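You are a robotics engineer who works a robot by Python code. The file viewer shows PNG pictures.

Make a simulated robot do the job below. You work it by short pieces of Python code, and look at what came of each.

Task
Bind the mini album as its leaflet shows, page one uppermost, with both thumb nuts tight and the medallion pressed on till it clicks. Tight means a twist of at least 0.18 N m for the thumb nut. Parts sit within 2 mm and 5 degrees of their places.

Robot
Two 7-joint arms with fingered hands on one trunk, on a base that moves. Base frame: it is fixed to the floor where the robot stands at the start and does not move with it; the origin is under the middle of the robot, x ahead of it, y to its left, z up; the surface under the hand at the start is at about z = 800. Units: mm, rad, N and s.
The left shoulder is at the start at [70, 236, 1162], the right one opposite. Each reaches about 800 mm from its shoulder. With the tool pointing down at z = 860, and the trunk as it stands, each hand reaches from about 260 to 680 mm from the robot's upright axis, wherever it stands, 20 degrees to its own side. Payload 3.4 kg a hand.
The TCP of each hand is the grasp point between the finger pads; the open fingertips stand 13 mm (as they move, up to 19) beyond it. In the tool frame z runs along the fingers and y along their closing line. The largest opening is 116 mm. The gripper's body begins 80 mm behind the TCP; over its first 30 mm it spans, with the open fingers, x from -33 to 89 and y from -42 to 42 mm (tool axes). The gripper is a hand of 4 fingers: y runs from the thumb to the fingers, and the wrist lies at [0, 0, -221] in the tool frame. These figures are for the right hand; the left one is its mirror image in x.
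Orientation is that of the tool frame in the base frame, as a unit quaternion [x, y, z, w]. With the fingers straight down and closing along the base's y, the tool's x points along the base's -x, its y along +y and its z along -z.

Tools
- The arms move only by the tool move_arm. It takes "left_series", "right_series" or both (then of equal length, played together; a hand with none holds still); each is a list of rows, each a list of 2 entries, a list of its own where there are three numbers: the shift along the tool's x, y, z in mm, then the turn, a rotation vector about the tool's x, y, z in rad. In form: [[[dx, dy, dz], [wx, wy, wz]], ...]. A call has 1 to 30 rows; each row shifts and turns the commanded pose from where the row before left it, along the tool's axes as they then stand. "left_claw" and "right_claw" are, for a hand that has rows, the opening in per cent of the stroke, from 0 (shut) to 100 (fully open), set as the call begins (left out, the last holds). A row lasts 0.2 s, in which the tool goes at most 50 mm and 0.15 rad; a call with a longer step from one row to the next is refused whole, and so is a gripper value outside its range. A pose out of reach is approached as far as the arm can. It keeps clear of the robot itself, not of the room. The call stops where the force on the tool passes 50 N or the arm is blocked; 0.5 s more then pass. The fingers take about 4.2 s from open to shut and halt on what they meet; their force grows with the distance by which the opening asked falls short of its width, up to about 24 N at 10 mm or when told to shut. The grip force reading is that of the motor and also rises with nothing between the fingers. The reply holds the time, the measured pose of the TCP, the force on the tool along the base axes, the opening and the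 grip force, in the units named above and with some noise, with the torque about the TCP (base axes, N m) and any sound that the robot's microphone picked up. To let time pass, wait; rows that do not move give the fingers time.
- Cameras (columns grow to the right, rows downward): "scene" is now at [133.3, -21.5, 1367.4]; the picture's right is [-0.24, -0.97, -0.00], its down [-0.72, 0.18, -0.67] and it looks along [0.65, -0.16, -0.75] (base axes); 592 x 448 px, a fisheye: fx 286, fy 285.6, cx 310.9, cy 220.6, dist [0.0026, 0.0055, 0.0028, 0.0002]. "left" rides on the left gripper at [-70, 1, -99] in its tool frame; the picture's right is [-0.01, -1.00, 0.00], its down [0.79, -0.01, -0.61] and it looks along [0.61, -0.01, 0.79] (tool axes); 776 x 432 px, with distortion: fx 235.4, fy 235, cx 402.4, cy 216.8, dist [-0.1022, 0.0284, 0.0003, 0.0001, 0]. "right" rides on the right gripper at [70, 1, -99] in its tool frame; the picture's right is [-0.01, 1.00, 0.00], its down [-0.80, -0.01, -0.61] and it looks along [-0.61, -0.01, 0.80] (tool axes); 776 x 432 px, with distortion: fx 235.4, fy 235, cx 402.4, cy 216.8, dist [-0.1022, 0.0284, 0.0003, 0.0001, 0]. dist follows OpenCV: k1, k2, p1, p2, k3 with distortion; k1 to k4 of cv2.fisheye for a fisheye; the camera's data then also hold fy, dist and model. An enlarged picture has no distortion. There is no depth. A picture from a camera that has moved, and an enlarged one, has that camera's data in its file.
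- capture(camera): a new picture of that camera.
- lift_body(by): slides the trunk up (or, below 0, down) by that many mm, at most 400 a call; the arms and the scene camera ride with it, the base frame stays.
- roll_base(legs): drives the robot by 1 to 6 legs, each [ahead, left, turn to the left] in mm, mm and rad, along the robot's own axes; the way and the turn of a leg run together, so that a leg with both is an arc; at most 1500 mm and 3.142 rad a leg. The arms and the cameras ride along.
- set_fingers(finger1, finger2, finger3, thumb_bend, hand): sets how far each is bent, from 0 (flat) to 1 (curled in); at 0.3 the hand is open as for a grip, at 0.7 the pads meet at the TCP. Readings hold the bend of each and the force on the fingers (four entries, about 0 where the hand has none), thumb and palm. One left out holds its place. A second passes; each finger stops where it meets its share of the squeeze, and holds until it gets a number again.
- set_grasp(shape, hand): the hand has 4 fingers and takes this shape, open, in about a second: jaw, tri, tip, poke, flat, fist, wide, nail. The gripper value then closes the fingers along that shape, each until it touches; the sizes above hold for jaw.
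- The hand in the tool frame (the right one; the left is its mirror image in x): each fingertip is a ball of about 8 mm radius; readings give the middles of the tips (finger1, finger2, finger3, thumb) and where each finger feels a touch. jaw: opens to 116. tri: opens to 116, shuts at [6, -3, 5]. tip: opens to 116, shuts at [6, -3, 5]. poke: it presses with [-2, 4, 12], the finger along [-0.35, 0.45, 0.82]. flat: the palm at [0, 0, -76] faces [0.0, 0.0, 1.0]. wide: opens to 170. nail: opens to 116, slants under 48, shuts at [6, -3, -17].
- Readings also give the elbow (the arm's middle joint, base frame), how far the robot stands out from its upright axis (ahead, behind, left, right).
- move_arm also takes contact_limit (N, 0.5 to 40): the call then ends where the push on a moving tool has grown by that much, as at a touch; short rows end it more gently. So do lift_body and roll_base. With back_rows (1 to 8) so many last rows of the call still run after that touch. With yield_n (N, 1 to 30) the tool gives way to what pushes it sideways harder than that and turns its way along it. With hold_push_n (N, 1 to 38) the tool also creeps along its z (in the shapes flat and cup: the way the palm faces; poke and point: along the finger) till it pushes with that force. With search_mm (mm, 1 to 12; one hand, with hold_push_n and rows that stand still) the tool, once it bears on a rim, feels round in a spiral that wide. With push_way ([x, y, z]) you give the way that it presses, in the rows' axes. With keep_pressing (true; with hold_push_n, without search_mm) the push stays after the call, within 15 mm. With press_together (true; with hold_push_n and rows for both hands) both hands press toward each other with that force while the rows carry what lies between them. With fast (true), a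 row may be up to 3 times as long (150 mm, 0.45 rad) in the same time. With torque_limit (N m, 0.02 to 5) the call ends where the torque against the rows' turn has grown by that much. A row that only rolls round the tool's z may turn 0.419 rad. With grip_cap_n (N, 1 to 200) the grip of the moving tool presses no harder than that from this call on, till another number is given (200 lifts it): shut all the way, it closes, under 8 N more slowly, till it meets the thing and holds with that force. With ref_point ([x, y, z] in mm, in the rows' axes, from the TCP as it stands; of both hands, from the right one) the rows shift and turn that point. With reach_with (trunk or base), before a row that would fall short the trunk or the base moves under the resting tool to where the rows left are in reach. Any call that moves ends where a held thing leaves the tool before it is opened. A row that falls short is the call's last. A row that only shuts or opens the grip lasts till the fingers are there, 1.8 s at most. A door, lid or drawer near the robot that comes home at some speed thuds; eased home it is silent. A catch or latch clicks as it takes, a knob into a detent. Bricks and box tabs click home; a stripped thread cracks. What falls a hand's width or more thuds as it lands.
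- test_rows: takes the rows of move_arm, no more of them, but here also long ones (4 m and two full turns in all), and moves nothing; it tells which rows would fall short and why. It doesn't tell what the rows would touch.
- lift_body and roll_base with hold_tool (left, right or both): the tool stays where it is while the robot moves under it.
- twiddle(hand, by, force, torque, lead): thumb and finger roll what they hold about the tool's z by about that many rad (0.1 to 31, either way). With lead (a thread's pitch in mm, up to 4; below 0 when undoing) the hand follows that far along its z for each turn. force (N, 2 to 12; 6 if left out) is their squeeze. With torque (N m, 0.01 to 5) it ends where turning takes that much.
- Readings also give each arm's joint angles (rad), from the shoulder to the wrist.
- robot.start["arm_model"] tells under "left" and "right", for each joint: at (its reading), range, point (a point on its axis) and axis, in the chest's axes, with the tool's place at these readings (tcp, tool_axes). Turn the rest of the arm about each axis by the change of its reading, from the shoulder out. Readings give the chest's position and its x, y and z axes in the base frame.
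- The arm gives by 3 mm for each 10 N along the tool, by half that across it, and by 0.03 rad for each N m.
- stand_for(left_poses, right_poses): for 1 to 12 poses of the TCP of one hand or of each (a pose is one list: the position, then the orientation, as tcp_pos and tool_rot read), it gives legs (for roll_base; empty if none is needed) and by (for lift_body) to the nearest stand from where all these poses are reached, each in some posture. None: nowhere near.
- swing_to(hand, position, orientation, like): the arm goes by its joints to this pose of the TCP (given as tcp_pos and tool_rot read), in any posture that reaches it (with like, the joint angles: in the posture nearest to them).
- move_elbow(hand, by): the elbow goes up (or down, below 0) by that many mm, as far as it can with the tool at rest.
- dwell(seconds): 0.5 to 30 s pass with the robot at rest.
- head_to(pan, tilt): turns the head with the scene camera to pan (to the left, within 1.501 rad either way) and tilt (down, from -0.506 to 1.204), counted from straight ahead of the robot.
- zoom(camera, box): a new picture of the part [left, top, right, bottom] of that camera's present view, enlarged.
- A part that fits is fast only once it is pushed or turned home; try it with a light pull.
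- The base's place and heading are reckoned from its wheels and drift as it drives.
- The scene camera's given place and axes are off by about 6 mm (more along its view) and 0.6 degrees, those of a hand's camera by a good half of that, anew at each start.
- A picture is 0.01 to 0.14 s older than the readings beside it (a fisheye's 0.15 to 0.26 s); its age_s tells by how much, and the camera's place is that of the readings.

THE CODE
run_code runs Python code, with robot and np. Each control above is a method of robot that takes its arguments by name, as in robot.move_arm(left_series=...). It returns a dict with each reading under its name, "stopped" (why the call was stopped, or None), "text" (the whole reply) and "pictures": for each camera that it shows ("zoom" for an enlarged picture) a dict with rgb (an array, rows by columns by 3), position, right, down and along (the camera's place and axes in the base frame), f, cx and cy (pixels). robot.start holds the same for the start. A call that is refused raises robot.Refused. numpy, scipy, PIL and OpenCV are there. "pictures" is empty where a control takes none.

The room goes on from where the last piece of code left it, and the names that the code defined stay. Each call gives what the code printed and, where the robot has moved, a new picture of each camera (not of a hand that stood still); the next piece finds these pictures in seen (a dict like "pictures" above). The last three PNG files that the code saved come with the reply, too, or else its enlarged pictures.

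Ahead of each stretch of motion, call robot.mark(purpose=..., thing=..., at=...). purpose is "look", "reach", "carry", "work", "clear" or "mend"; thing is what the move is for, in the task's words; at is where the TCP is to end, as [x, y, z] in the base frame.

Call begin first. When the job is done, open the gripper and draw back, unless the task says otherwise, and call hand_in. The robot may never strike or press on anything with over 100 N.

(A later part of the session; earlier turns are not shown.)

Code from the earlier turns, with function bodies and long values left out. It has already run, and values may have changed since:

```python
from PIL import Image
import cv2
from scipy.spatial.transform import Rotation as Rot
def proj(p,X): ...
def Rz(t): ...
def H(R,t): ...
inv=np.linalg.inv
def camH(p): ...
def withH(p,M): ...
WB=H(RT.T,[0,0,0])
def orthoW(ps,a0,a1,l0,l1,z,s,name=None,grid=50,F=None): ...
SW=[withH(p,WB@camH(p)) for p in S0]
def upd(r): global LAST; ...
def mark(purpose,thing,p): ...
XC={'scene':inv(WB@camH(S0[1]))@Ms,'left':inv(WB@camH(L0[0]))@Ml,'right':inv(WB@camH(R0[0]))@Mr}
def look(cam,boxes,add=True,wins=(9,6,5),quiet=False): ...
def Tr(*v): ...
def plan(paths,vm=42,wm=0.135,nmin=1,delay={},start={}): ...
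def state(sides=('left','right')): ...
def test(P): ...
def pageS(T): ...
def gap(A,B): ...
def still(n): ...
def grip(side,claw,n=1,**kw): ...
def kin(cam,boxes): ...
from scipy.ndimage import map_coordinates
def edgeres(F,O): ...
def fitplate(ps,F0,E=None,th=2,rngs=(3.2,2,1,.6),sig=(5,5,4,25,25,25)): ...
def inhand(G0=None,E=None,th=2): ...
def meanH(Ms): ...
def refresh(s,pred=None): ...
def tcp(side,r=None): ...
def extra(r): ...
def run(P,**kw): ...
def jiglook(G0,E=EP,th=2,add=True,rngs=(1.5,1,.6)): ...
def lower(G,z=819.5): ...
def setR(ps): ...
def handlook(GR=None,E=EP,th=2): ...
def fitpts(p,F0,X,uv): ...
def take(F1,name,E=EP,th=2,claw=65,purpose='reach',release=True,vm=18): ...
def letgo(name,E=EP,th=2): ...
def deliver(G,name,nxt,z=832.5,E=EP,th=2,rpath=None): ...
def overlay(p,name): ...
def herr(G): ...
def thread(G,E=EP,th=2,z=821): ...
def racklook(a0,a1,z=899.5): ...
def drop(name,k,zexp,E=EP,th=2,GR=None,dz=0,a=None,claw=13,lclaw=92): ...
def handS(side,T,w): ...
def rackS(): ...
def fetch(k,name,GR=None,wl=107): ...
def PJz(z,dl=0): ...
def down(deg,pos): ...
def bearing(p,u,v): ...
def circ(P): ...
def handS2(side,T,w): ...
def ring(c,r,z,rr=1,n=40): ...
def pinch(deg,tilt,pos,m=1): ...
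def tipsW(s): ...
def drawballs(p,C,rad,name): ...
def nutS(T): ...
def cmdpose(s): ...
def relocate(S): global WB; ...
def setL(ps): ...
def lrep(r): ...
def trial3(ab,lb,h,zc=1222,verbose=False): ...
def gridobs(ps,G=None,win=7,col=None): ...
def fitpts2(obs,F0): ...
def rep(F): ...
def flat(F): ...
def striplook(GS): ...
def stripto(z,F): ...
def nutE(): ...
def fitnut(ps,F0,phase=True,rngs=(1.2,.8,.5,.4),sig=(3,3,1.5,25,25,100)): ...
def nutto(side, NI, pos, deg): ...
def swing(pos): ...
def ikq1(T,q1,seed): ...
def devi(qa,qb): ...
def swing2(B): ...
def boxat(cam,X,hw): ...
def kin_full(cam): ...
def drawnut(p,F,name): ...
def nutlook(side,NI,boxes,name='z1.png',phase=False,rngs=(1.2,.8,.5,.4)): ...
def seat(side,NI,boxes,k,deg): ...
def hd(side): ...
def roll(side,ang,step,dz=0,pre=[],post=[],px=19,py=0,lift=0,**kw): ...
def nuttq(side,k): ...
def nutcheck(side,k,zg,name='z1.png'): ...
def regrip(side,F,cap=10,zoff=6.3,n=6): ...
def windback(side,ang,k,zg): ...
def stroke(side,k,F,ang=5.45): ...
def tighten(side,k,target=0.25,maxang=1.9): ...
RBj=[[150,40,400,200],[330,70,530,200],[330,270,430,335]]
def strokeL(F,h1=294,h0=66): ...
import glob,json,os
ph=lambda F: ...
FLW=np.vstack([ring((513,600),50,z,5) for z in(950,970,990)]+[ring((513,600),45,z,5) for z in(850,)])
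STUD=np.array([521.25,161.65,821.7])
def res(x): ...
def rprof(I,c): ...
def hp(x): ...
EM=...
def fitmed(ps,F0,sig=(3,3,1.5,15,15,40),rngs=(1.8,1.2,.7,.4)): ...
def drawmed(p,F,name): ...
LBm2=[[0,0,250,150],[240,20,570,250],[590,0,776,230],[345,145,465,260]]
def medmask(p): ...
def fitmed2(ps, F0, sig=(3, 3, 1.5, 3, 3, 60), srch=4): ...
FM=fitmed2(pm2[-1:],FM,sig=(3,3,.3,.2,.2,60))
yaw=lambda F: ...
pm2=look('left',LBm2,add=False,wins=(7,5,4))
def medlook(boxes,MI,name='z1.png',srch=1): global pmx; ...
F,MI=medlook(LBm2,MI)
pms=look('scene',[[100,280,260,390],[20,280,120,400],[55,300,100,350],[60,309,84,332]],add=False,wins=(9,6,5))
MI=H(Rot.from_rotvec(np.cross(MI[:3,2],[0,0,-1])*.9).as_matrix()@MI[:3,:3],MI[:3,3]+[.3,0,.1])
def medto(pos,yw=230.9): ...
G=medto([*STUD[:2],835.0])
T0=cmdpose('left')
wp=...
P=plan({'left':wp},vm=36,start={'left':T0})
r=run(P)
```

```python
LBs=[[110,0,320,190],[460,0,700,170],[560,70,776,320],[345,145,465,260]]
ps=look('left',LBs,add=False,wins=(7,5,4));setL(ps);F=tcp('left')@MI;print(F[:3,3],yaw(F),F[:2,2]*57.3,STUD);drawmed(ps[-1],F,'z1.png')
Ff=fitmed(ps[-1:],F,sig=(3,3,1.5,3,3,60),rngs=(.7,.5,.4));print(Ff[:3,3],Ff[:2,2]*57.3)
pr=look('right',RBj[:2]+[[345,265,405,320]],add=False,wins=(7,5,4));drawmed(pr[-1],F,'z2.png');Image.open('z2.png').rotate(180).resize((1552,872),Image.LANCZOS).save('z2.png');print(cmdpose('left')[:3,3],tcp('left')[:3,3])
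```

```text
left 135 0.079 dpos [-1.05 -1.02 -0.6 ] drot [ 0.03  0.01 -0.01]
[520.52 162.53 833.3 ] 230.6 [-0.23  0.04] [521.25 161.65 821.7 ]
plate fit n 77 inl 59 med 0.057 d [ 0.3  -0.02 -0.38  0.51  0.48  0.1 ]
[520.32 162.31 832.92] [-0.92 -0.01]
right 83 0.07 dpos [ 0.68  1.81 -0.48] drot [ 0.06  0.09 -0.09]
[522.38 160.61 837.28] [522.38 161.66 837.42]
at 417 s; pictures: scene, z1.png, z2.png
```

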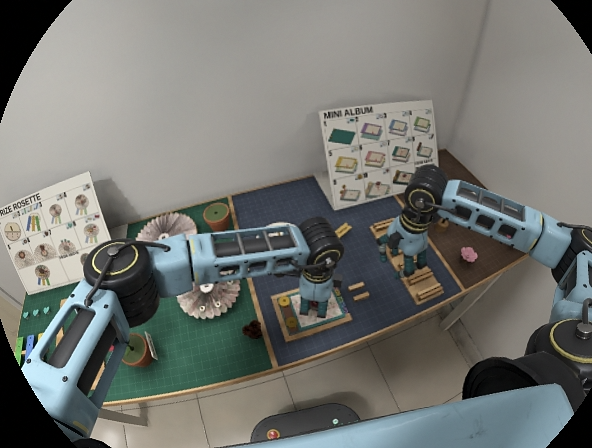

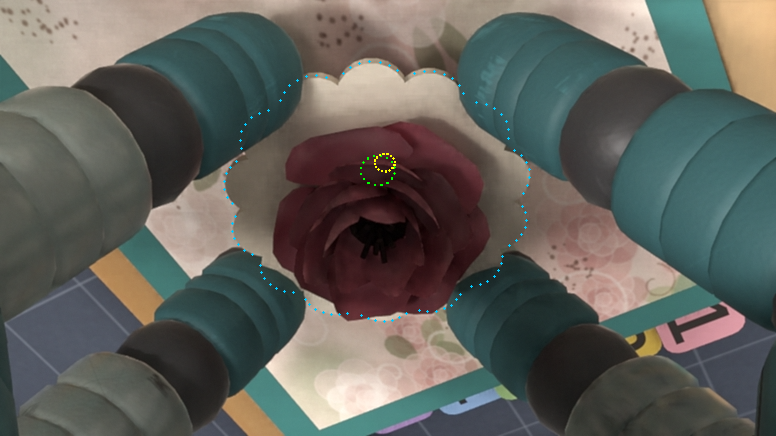

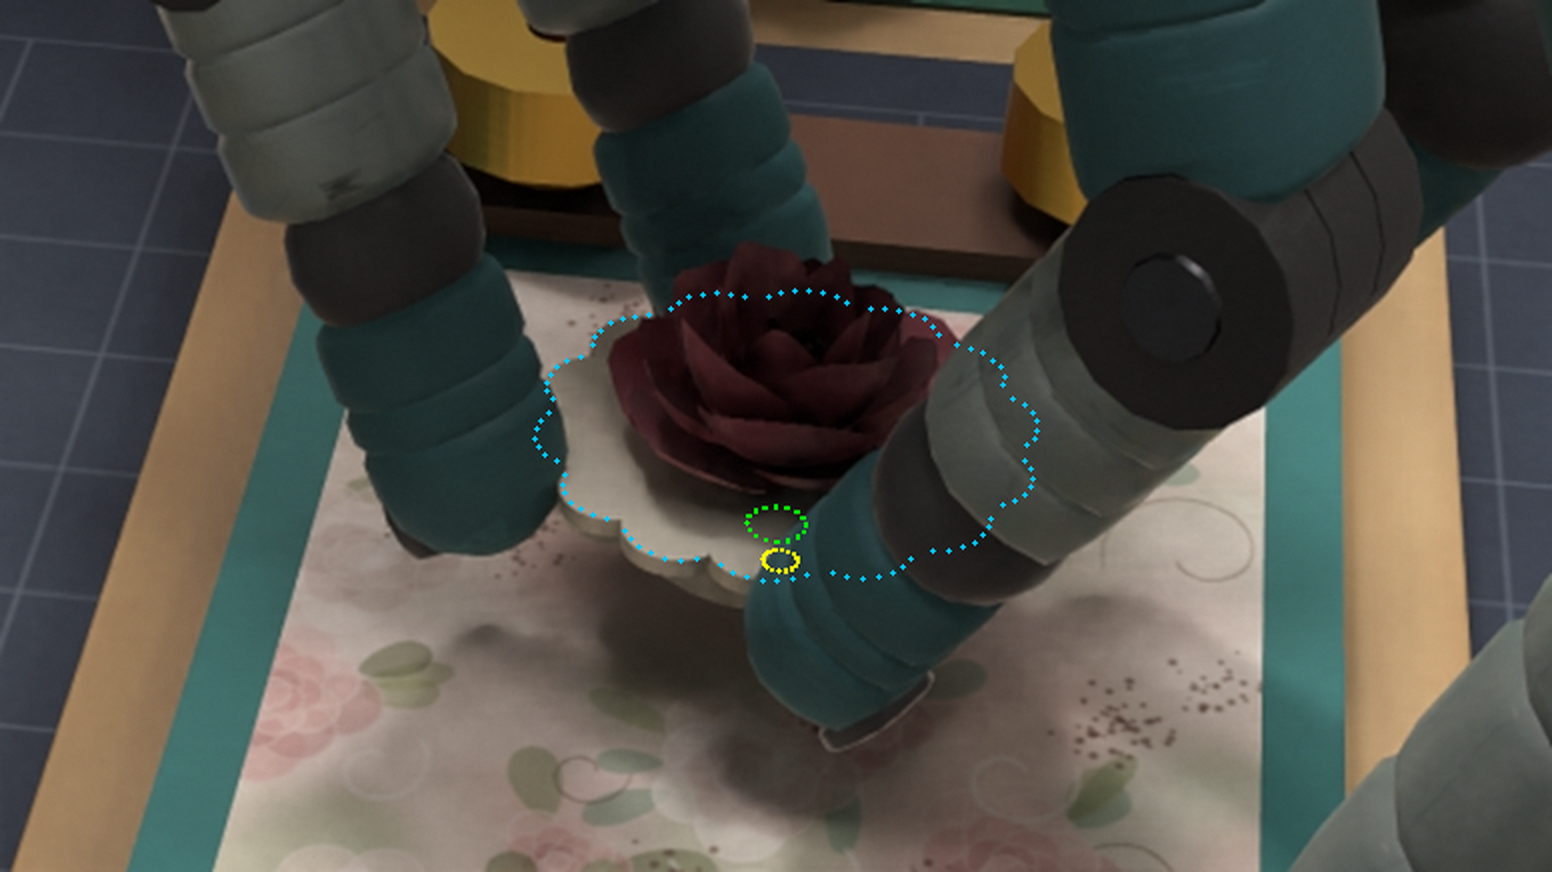

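```python
def medchk(name='z1.png'):
    global MI
    ps=look('left',LBs,add=False,wins=(7,5,4));setL(ps);F=tcp('left')@MI
    pr=look('right',RBj[:2]+[[345,265,405,320]],add=False,wins=(7,5,4))
    Ff=fitmed([ps[-1],pr[-1]],F,sig=(3,3,2,8,8,60),rngs=(.9,.6,.4));print('pred',F[:3,3],'fit',Ff[:3,3],'yaw',yaw(Ff),'tilt',Ff[:2,2]*57.3,'in tool',(inv(tcp('left'))@Ff)[:3,3])
    drawmed(ps[-1],F,name);drawmed(pr[-1],F,'z2.png');Image.open('z2.png').rotate(180).resize((1164,654),Image.LANCZOS).save('z2.png');return F,Ff
T0=tcp('left');d=np.r_[STUD[:2],831.6]-(F[:3,3]+Ff[:3,3])/2
r=run({'left':[T0,Tr(*d)@T0]});F,Ff=medchk()
d=np.r_[STUD[:2],0]-(F[:3,3]+Ff[:3,3])/2
if np.linalg.norm(d[:2])<0.9:
    T0=tcp('left');r=run({'left':[T0]+[Tr(*(d*[.6,.6,1]+[0,0,z]))@T0 for z in(830.4,829.2,828,827)]},contact_limit=2.5);F,Ff=medchk()
```

```text
left 1 rows; err [-0.05 -0.18 -0.14 -0.02  0.02  0.01]
left pos [523.38 160.84 836.06] z [ 0.  0. -1.] x [-0.49 -0.87 -0.  ] w 21.3 gf 5.5 F [-0.37 -0.62  0.6 ] ff [4.6, 3.0, 4.4, 0.0, 3.0, 0.0] q [ 1.3  -0.09 -1.8   1.27 -1.78  1.3   1.01]
>> left_touch: [[-13.8, 13.8, 4.1], [15.0, 15.2, 4.2], [13.8, -12.8, 3.7], [-13.7, -12.3, 3.7]]
left 135 0.087 dpos [-0.28 -0.67 -0.61] drot [ 0.05 -0.03 -0.07]
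right 82 0.07 dpos [ 0.68  1.84 -0.45] drot [ 0.06  0.09 -0.09]
plate fit n 115 inl 105 med 0.078 d [ 0.04 -0.1   0.12  0.47  1.13 -0.2 ]
pred [521.86 161.65 831.59] fit [521.76 161.69 831.71] yaw 230.4 tilt [-1.28 -0.56] in tool [0.19 2.16 3.99]
left 4 rows; err [ 0.16 -0.13 -0.12 -0.03 -0.05 -0.26]
left pos [523.41 160.56 831.18] z [ 0.  0. -1.] x [-0.49 -0.87 -0.01] w 21.3 gf 5.0 F [-0.9  -0.21 -0.2 ] ff [4.8, 3.8, 4.3, 0.0, 3.2, 0.1] q [ 1.29 -0.1  -1.8   1.26 -1.78  1.3   1.01]
>> left_touch: [[-14.4, 14.2, 3.7], [13.9, 16.1, 5.0], [13.7, -13.5, 4.3], [-13.9, -11.8, 3.6]]
left 125 0.079 dpos [0.38 0.05 0.31] drot [-0.06 -0.01 -0.04]
right 81 0.07 dpos [ 0.68  1.79 -0.5 ] drot [ 0.06  0.1  -0.09]
plate fit n 120 inl 110 med 0.062 d [-0.03 -0.2   0.16 -0.04  0.9   0.06]
pred [522.01 161.07 826.73] fit [521.87 161.22 826.89] yaw 231.1 tilt [-0.67 -0.81] in tool [0.11 2.25 3.96]
at 419 s; pictures: scene, left, z1.png, z2.png
```

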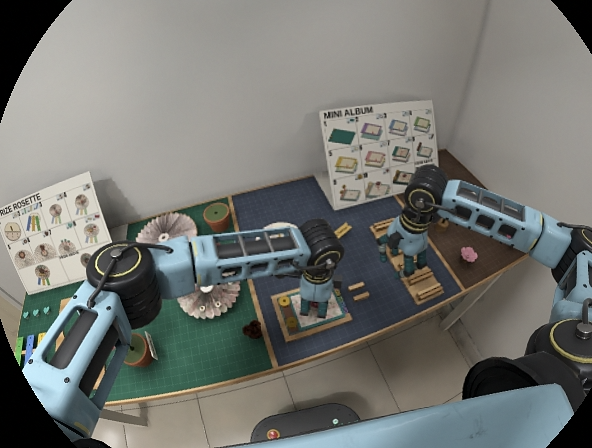

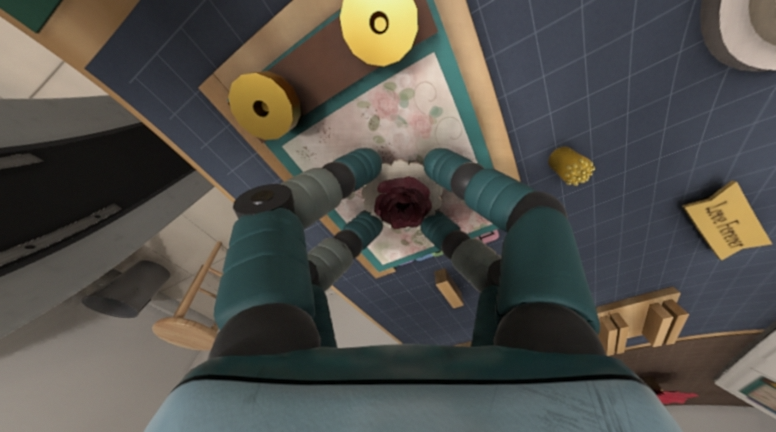

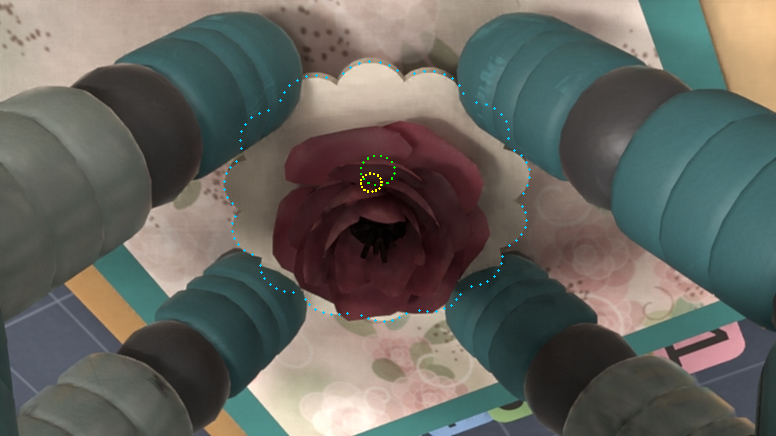

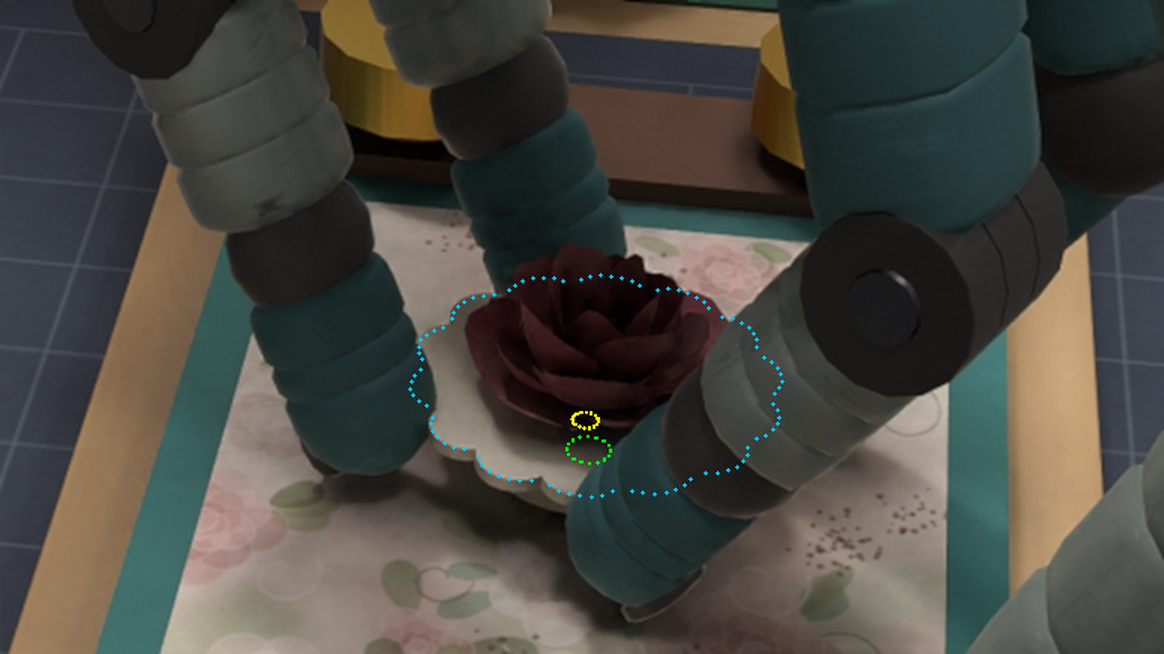

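```python
T0=tcp('left');mark('work','medallion',T0[:3,3]-[0,0,3])
r=run({'left':[T0]+[Tr(-.4,.3,-z)@T0 for z in(1,2,3,4,5)]},contact_limit=9);F,Ff=medchk();print(r['left_fingertips'])
```

```text
left 5 rows; err [ 0.81  0.98 -4.5  -0.21  0.19  0.13]
left pos [522.21 160.25 830.35] z [-0.  0. -1.] x [-0.49 -0.87 -0.  ] w 21.8 gf 4.9 F [0.67 2.54 6.8 ] ff [5.4, 7.9, 4.7, 0.1, 4.7, 0.0] q [ 1.29 -0.1  -1.8   1.25 -1.78  1.29  1.  ]
>> left_touch: [[-14.8, 14.3, 3.5], [18.0, 19.1, 11.1], [14.9, -14.2, 5.1], [-15.2, -13.3, 4.9]]
>> heard: snap
left 124 0.084 dpos [ 0.41  0.1  -1.65] drot [-0.07  0.02  0.06]
right 83 0.069 dpos [ 0.67  1.8  -0.43] drot [ 0.06  0.1  -0.09]
plate fit n 124 inl 112 med 0.072 d [-0.43  0.04  0.37  0.32  0.43  0.15]
pred [521.15 161.29 824.7 ] fit [521.45 161.6  825.07] yaw 231.0 tilt [-0.37 -0.16] in tool [-0.24  1.94  3.74]
[[-19.5, 19.1, 4.5], [19.0, 19.0, 4.2], [19.0, -16.9, 3.5], [-18.9, -16.7, 4.3]]
at 421 s; pictures: scene, z1.png, z2.png
```

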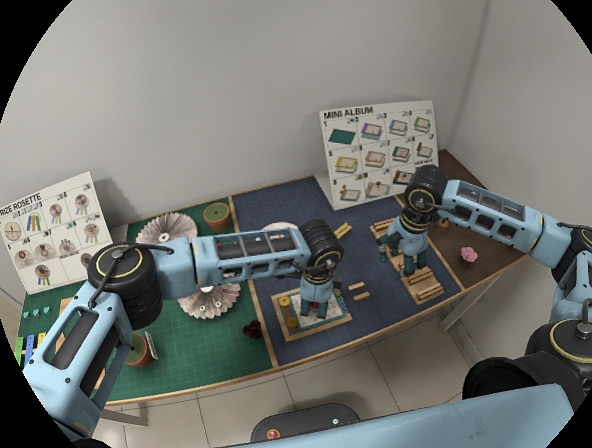

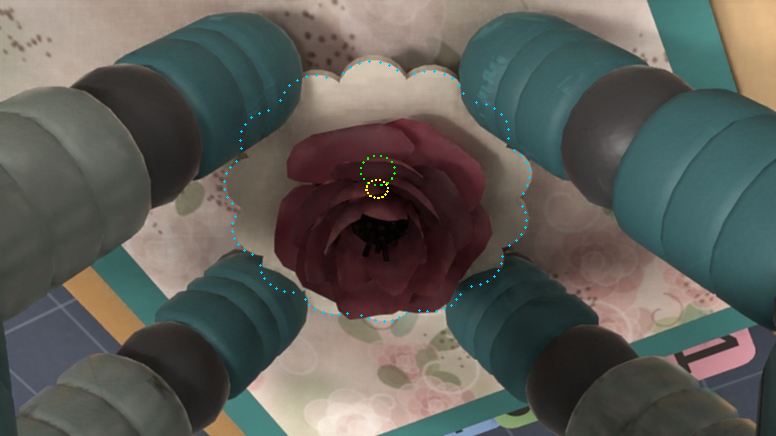

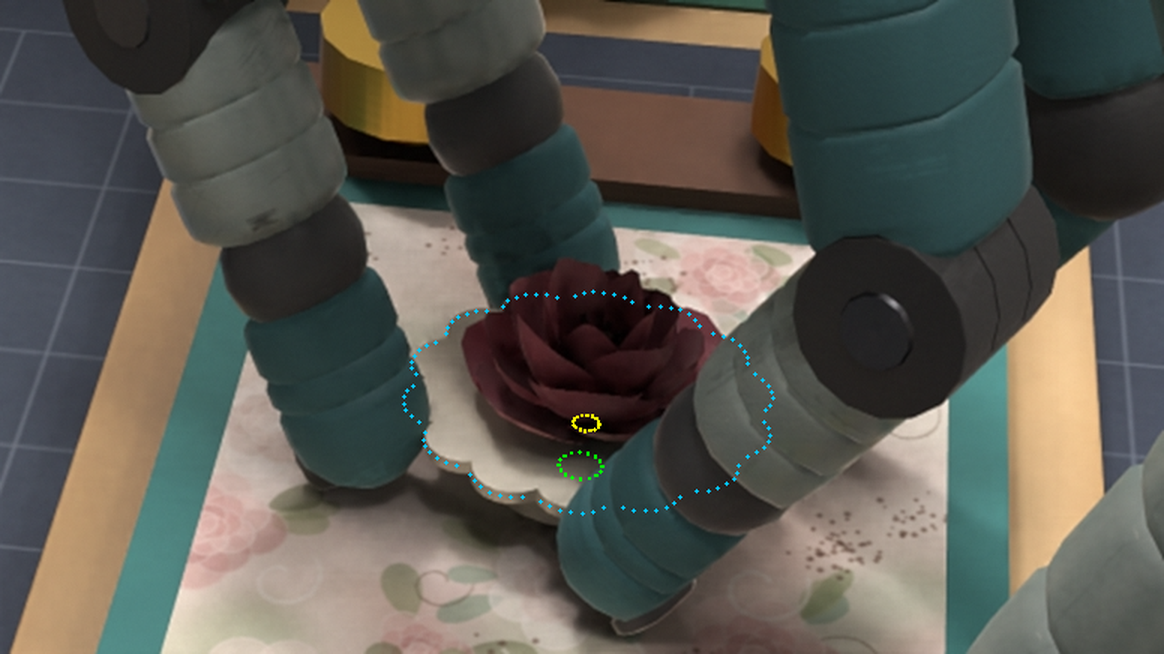

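```python
pr0=look('right',RBj[:2]+[[335,235,430,330]],add=False,wins=(7,5,4))[-1]
dz=tcp('left')[2,3]-cmdpose('left')[2,3];print(dz)
up_=float(np.clip(dz,2.3,3.3))+1.8
r=upd(robot.move_arm(left_series=[[[0,0,-up_/3],[0,0,0]]]*3+still(2)));extra(r);print(r['left_mean force'],r['left_finger forces'])
F,Ff=medchk()
pr1=look('right',RBj[:2]+[[335,235,430,330]],add=False,wins=(7,5,4))[-1]
o=Image.new('RGB',(1400,1000))
for i,q in enumerate((pr0,pr1)): o.paste(orthoW([q],460,585,85,260,816,4,None,grid=10),(700*i,0))
g0,g1=[np.asarray(orthoW([q],470,575,85,260,816,6,None,grid=0)).astype(np.float32).mean(2) for q in(pr0,pr1)]
for nm,(a0,a1,l0,l1) in dict(paper=(485,540,112,135),nut0=(478,510,225,260),jig=(470,490,86,108)).items():
    s_=np.s_[int((575-a1)*6):int((575-a0)*6),int((260-l1)*6):int((260-l0)*6)];print(nm,np.array(cv2.phaseCorrelate(g0[s_],g1[s_],cv2.createHanningWindow(g0[s_].shape[::-1],cv2.CV_32F))[0])/6)
o.crop((0,0,1400,500)).save('z3.png')
```

```text
right 97 0.058 dpos [ 0.68  1.76 -0.44] drot [ 0.05  0.1  -0.1 ]
2.46283164558281
>> left_touch: [[-13.5, 13.9, 5.0], [14.0, 14.5, 4.0], [13.4, -13.3, 4.6], [-14.6, -12.6, 4.7]]
[0.78, 1.33, -1.19] [4.6, 3.3, 3.7, 0.1, 3.5, 0.1]
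left 127 0.082 dpos [-1.46 -0.56 -0.6 ] drot [-0.02  0.01 -0.13]
right 83 0.069 dpos [ 0.74  1.82 -0.45] drot [ 0.06  0.1  -0.09]
plate fit n 122 inl 111 med 0.069 d [-0.04 -0.32 -0.65  0.2   0.11  0.05]
pred [521.53 161.16 825.78] fit [521.31 161.39 825.13] yaw 231.0 tilt [-0.32 -0.11] in tool [0.08 2.36 4.76]
right 96 0.059 dpos [ 0.76  1.79 -0.46] drot [ 0.05  0.1  -0.1 ]
paper [0.2  0.02]
nut0 [-1.7   0.07]
jig [ 0.3  -0.07]
at 423 s; pictures: scene, z1.png, z2.png, z3.png
```

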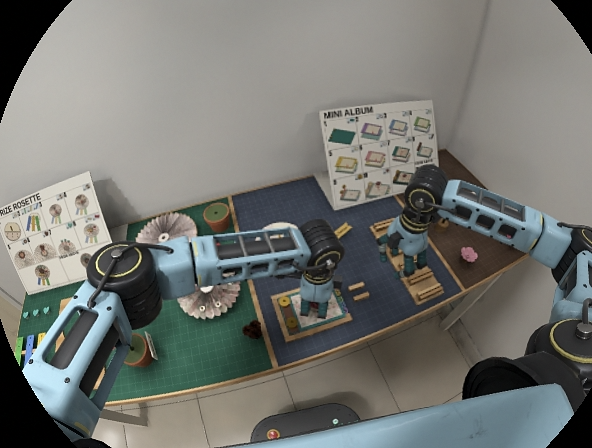

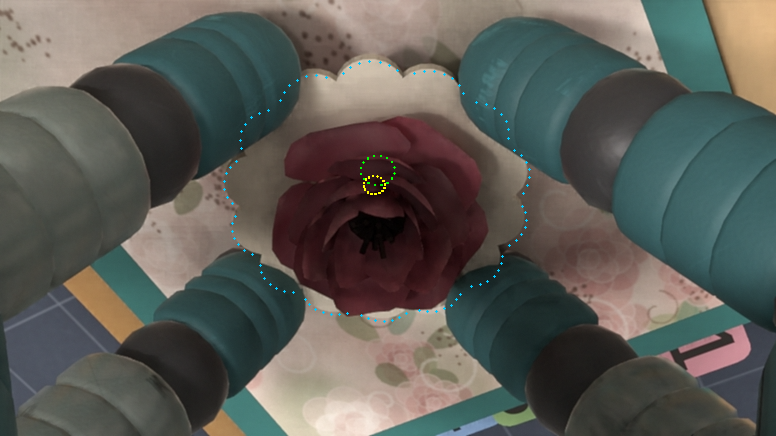

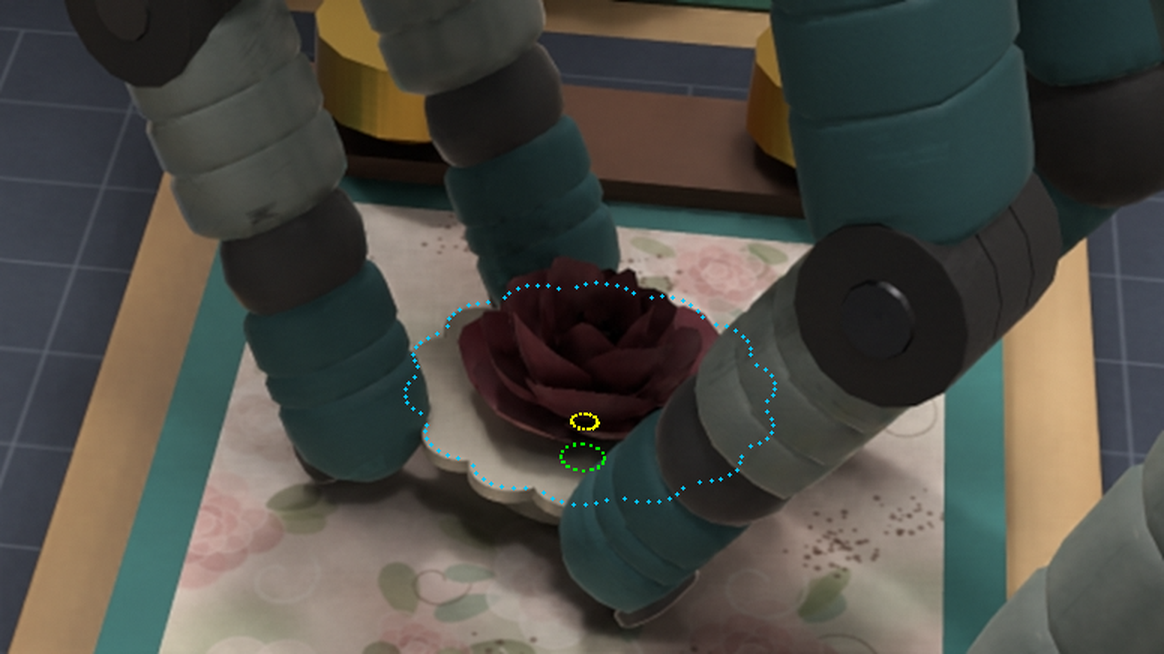

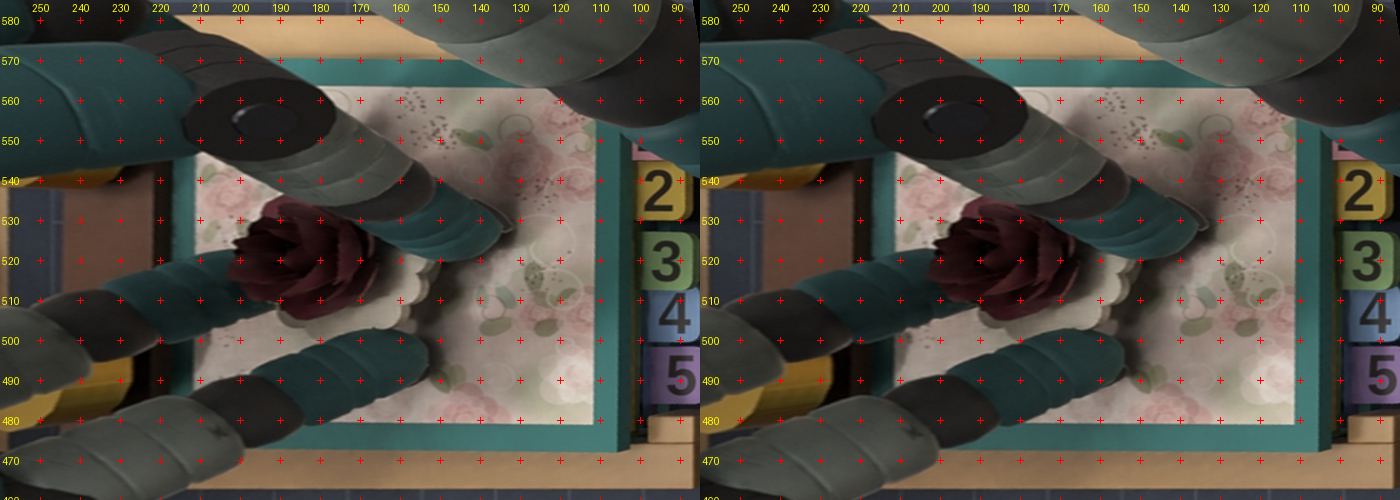

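```python
G=down(225,[500,370,960]);mark('clear','medallion',G[:3,3])
r=upd(robot.move_arm(left_series=still(1),left_claw=36));extra(r);refresh('left');state(['left'])
T0=cmdpose('left');P=plan({'left':[Tr(0,0,35)@T0,Tr(0,25,85)@T0,G]},start={'left':T0});test(P);print(min(gap(handS2('left',T,42),FLW) for T in P['left']))
r=run(P)
```

```text
left pos [523.88 159.94 830.26] z [ 0.  0. -1.] x [-0.49 -0.87 -0.01] w 41.8 gf 0.0 F [ 0.62 -0.15  1.2 ] ff [0.0, 0.0, 0.0, 0.0, 0.1, 0.1] q [ 1.29 -0.1  -1.8   1.26 -1.78  1.3   1.01]
every row is in reach
left fingertips at the last pose, as now bent (base frame): [[619.0, 158.0, 957.0], [583.0, 145.0, 956.0], [603.0, 90.0, 957.0], [637.0, 103.0, 956.0]]
119.80374383390605
left 9 rows; err [-0.44 -0.26 -0.67  0.09 -0.06 -0.03]
left pos [500.5  370.13 960.67] z [ 0. -0. -1.] x [-0.71 -0.71 -0.  ] w 41.4 gf 0.0 F [ 0.21 -0.67  0.1 ] ff [0.0, 0.0, 0.0, 0.0, 0.0, 0.0] q [ 1.55  0.76 -1.68  2.19 -1.66  1.48  0.76]
at 426 s; pictures: scene, left, 1457_zoom.png, 1461_zoom.png
```

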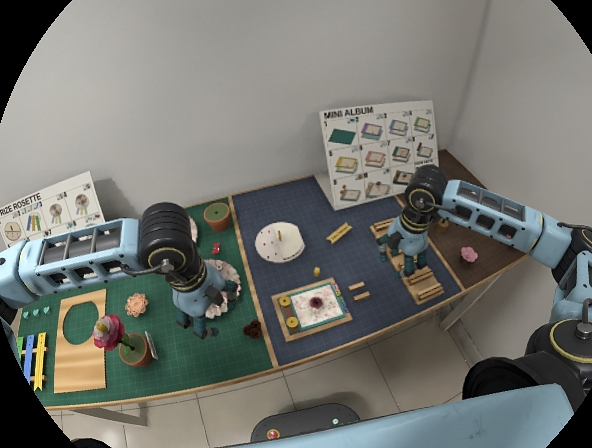

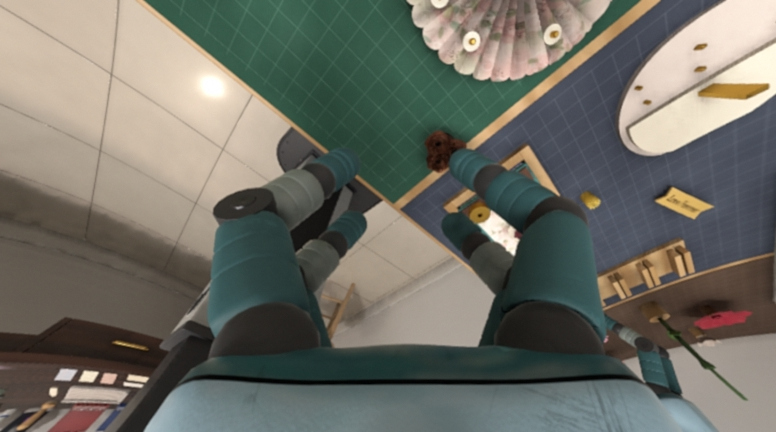

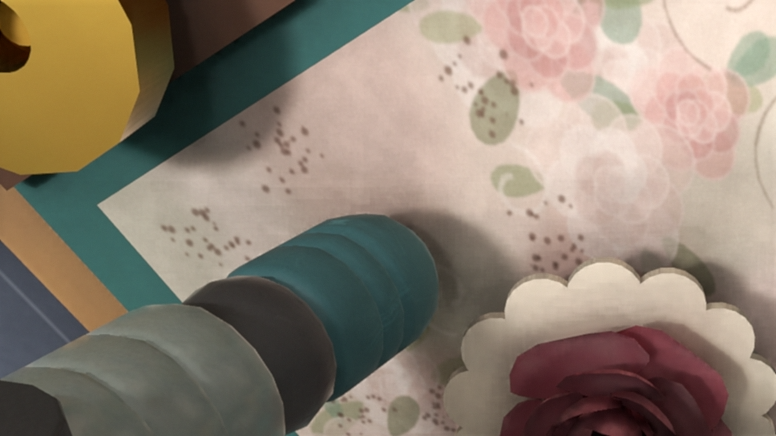

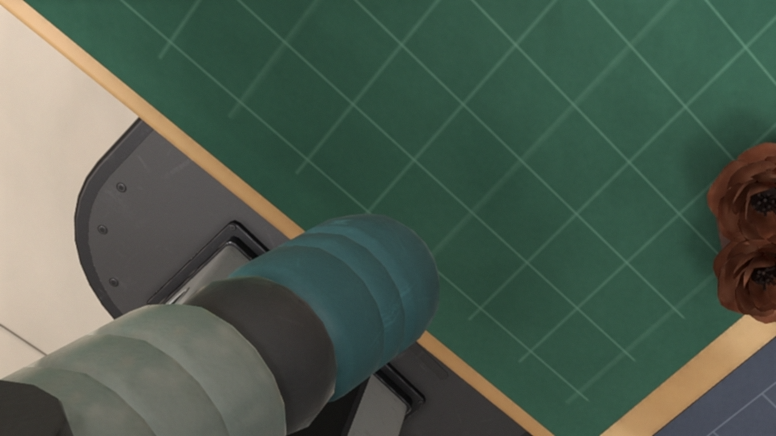

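```python
psn=look('scene',[[230,170,400,300],[260,280,420,370],[275,275,352,340]],add=False,wins=(9,6,5))
pr=look('right',RBj[:2]+[[335,235,430,330]],add=False,wins=(7,5,4))
Fe=fitmed([psn[-1],pr[-1]],Ff,sig=(3,3,2,8,8,60),rngs=(.9,.6,.4));print('medallion',Fe[:3,3],yaw(Fe),Fe[:2,2]*57.3)
for c in((494,229),(550,228.5)):
    F_=fitnut([psn[-1],pr[-1]],Tr(*c,827.6),sig=(2,2,3,3,3,100));print('nut',F_[:3,3],F_[:2,2]*57.3)
o=Image.new('RGB',(1368,592));o.paste(Image.fromarray(np.asarray(psn[-1]['rgb']).astype(np.uint8)),(0,0));o.paste(Image.fromarray(np.asarray(pr[-1]['rgb']).astype(np.uint8)).rotate(180),(592,70));o.save('z1.png')
Snow=kin('scene',[[x,y,x+130,y+130] for x in(10,110,210,310,410) for y in(140,230,310)])
A1=orthoW(SW[1:],390,1000,-650,1100,805,.85,None,grid=100);A2=orthoW(Snow,390,1000,-650,1100,805,.85,None,grid=100)
o=Image.new('RGB',(A1.width,2*A1.height));o.paste(A1,(0,0));o.paste(A2,(0,A1.height));o.save('z2.png')
```

```text
scene 469 0.079 dpos [-1.37  0.99  0.21] drot [ 0.08 -0.01 -0.07]
right 107 0.054 dpos [ 0.62  1.78 -0.42] drot [ 0.06  0.1  -0.09]
plate fit n 172 inl 159 med 0.077 d [ 0.21 -0.15 -0.07 -0.27 -0.58  0.16]
medallion [521.05 161.32 825.06] 231.1 [0.26 0.18]
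plate fit n 263 inl 261 med 0.072 d [-0.5  -0.31 -0.45  0.72 -0.28  0.08]
nut [493.5  228.69 827.15] [-0.28 -0.72]
plate fit n 268 inl 268 med 0.062 d [-0.46  0.25 -0.42  0.41 -0.32  1.59]
nut [549.5  228.64 827.18] [-0.22 -0.47]
at 426 s; pictures: z1.png, z2.png
```

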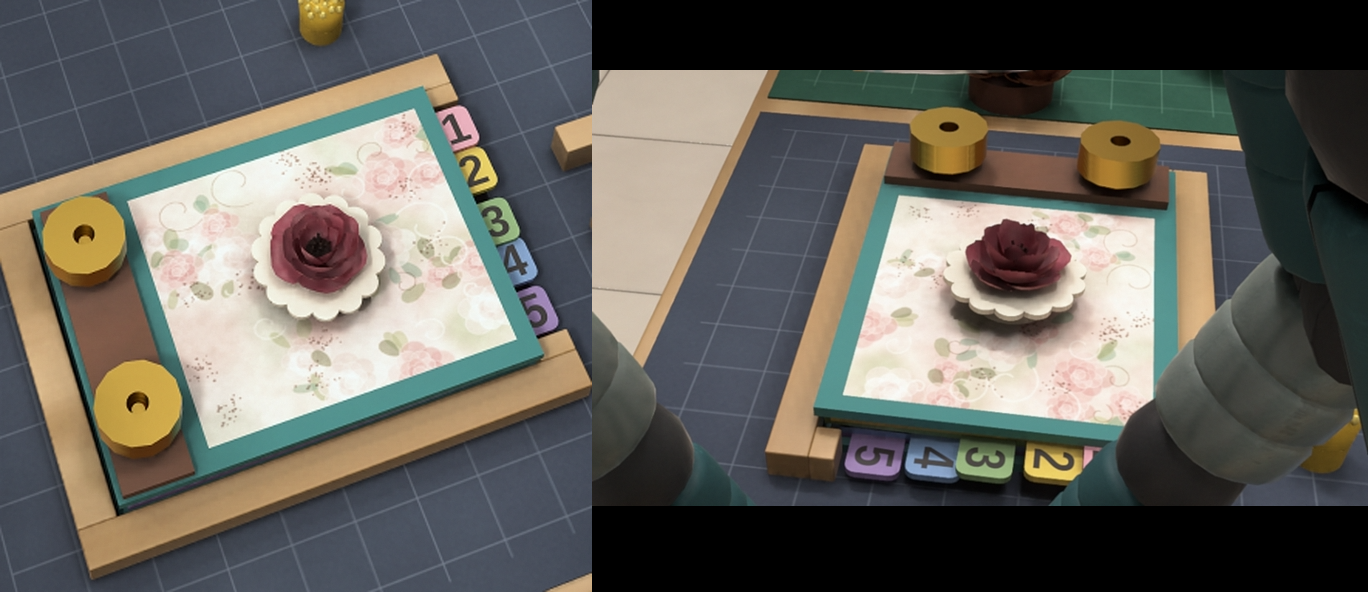

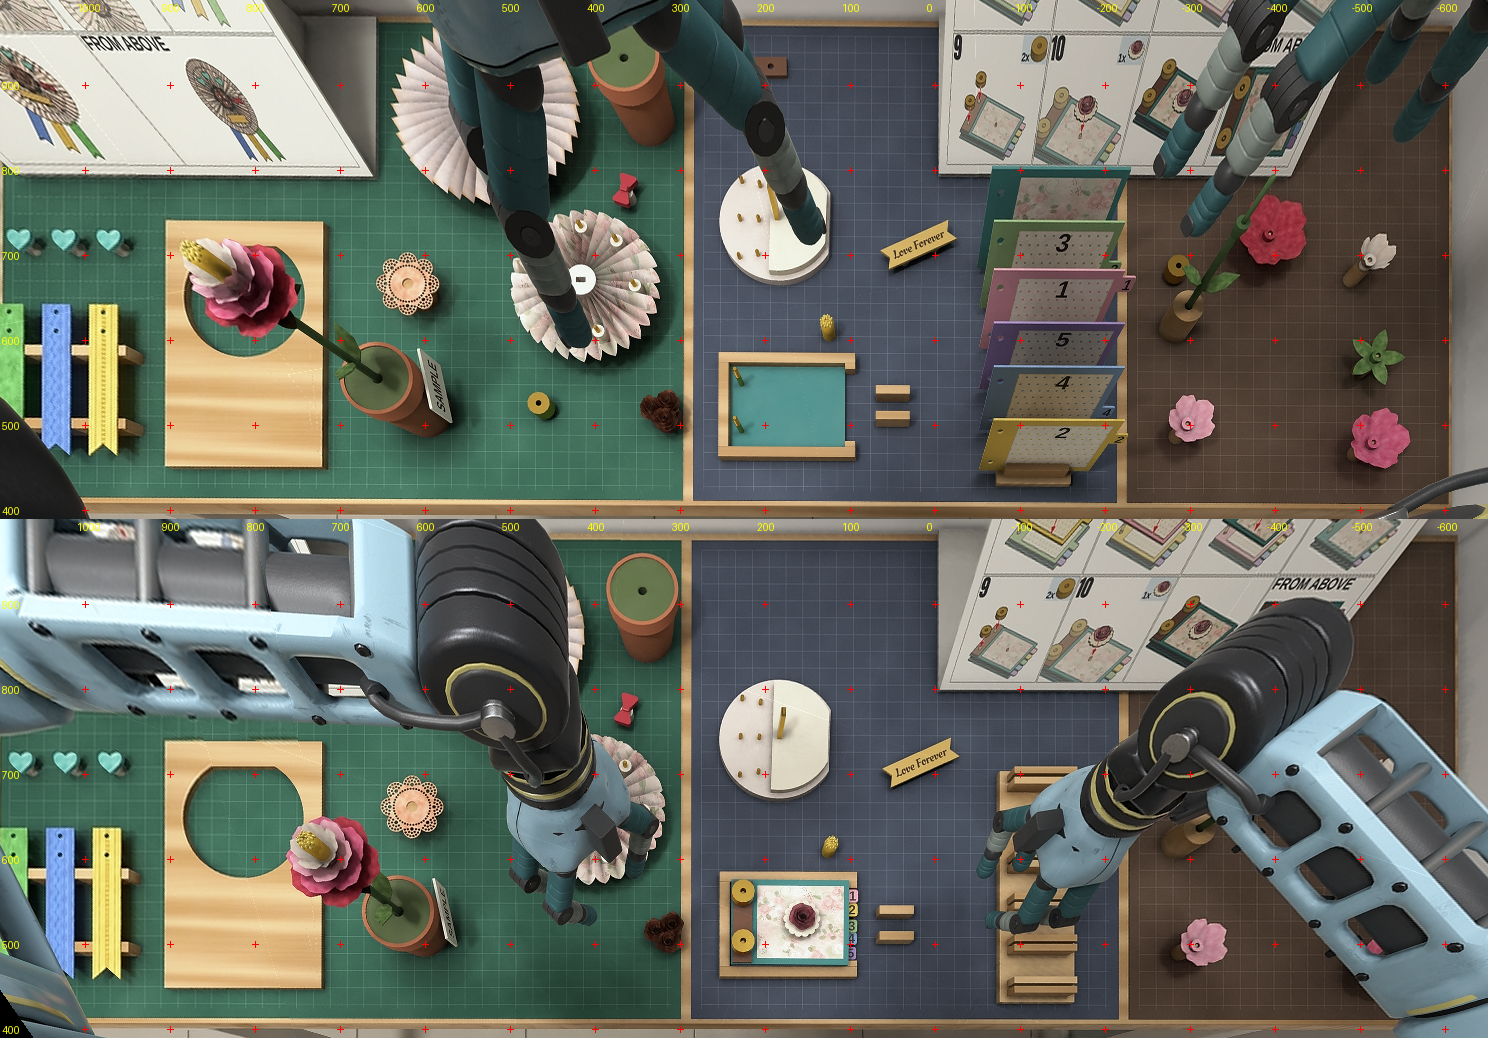

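```python
q=json.load(open('pics/1051_scene.json'));q['rgb']=np.asarray(Image.open('pics/1051_scene.png').convert('RGB'));q=withH(q,WB@camH(q)@XC['scene'])
A1=orthoW(SW[1:],400,850,-620,-200,810,1.5,None,grid=50);A2=orthoW([q],400,850,-620,-200,810,1.5,None,grid=50)
o=Image.new('RGB',(2*A1.width,A1.height));o.paste(A1,(0,0));o.paste(A2,(A1.width,0));o.save('z1.png');state()
```

```text
left pos [500.5  370.13 960.67] z [ 0. -0. -1.] x [-0.71 -0.71 -0.  ] w 41.4 gf 0.0 F [ 0.21 -0.67  0.1 ] ff [0.0, 0.0, 0.0, 0.0, 0.0, 0.0] q [ 1.55  0.76 -1.68  2.19 -1.66  1.48  0.76]
right pos [515.8  -30.07 905.48] z [ 0.    0.01 -1.  ] x [ 0.16 -0.99 -0.01] w 35.5 gf 0.2 F [ 0.44 -0.46 -0.1 ] ff [0.0, 0.1, 0.0, 0.1, 0.0, 0.0] q [ 0.92  1.2  -1.13  2.   -1.84  1.5   0.49]
at 426 s; pictures: z1.png
```

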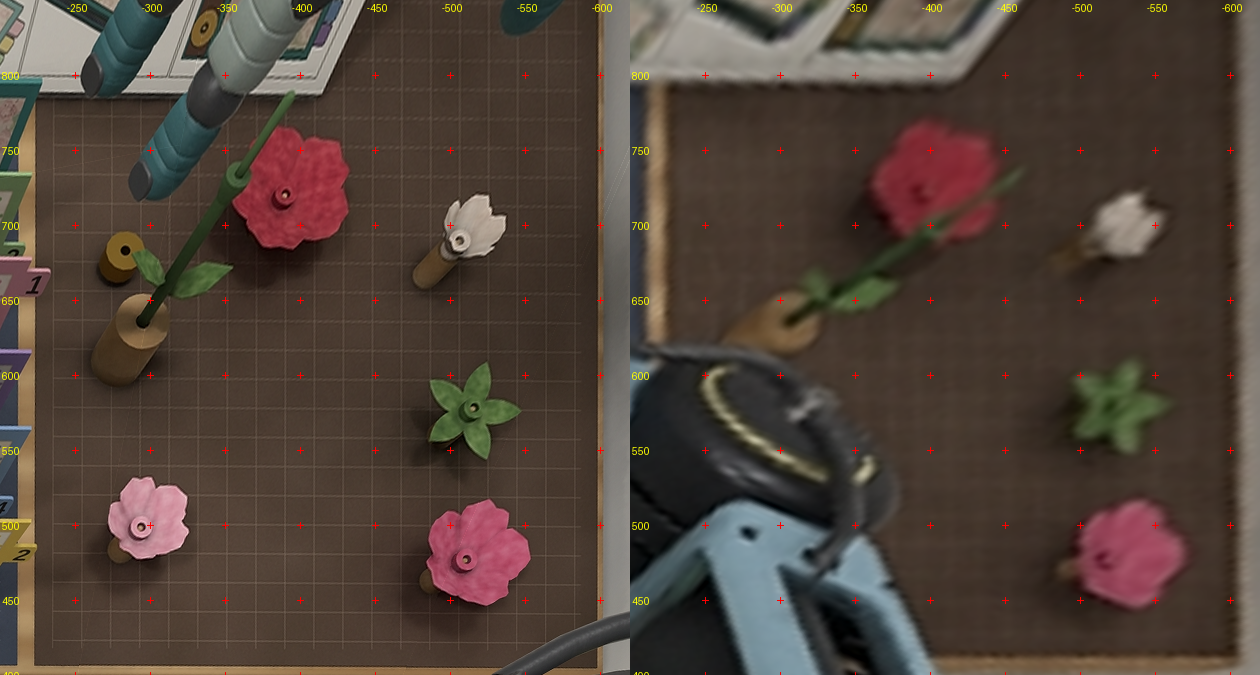

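Request:
hand_in()

```text
Handed in.
```

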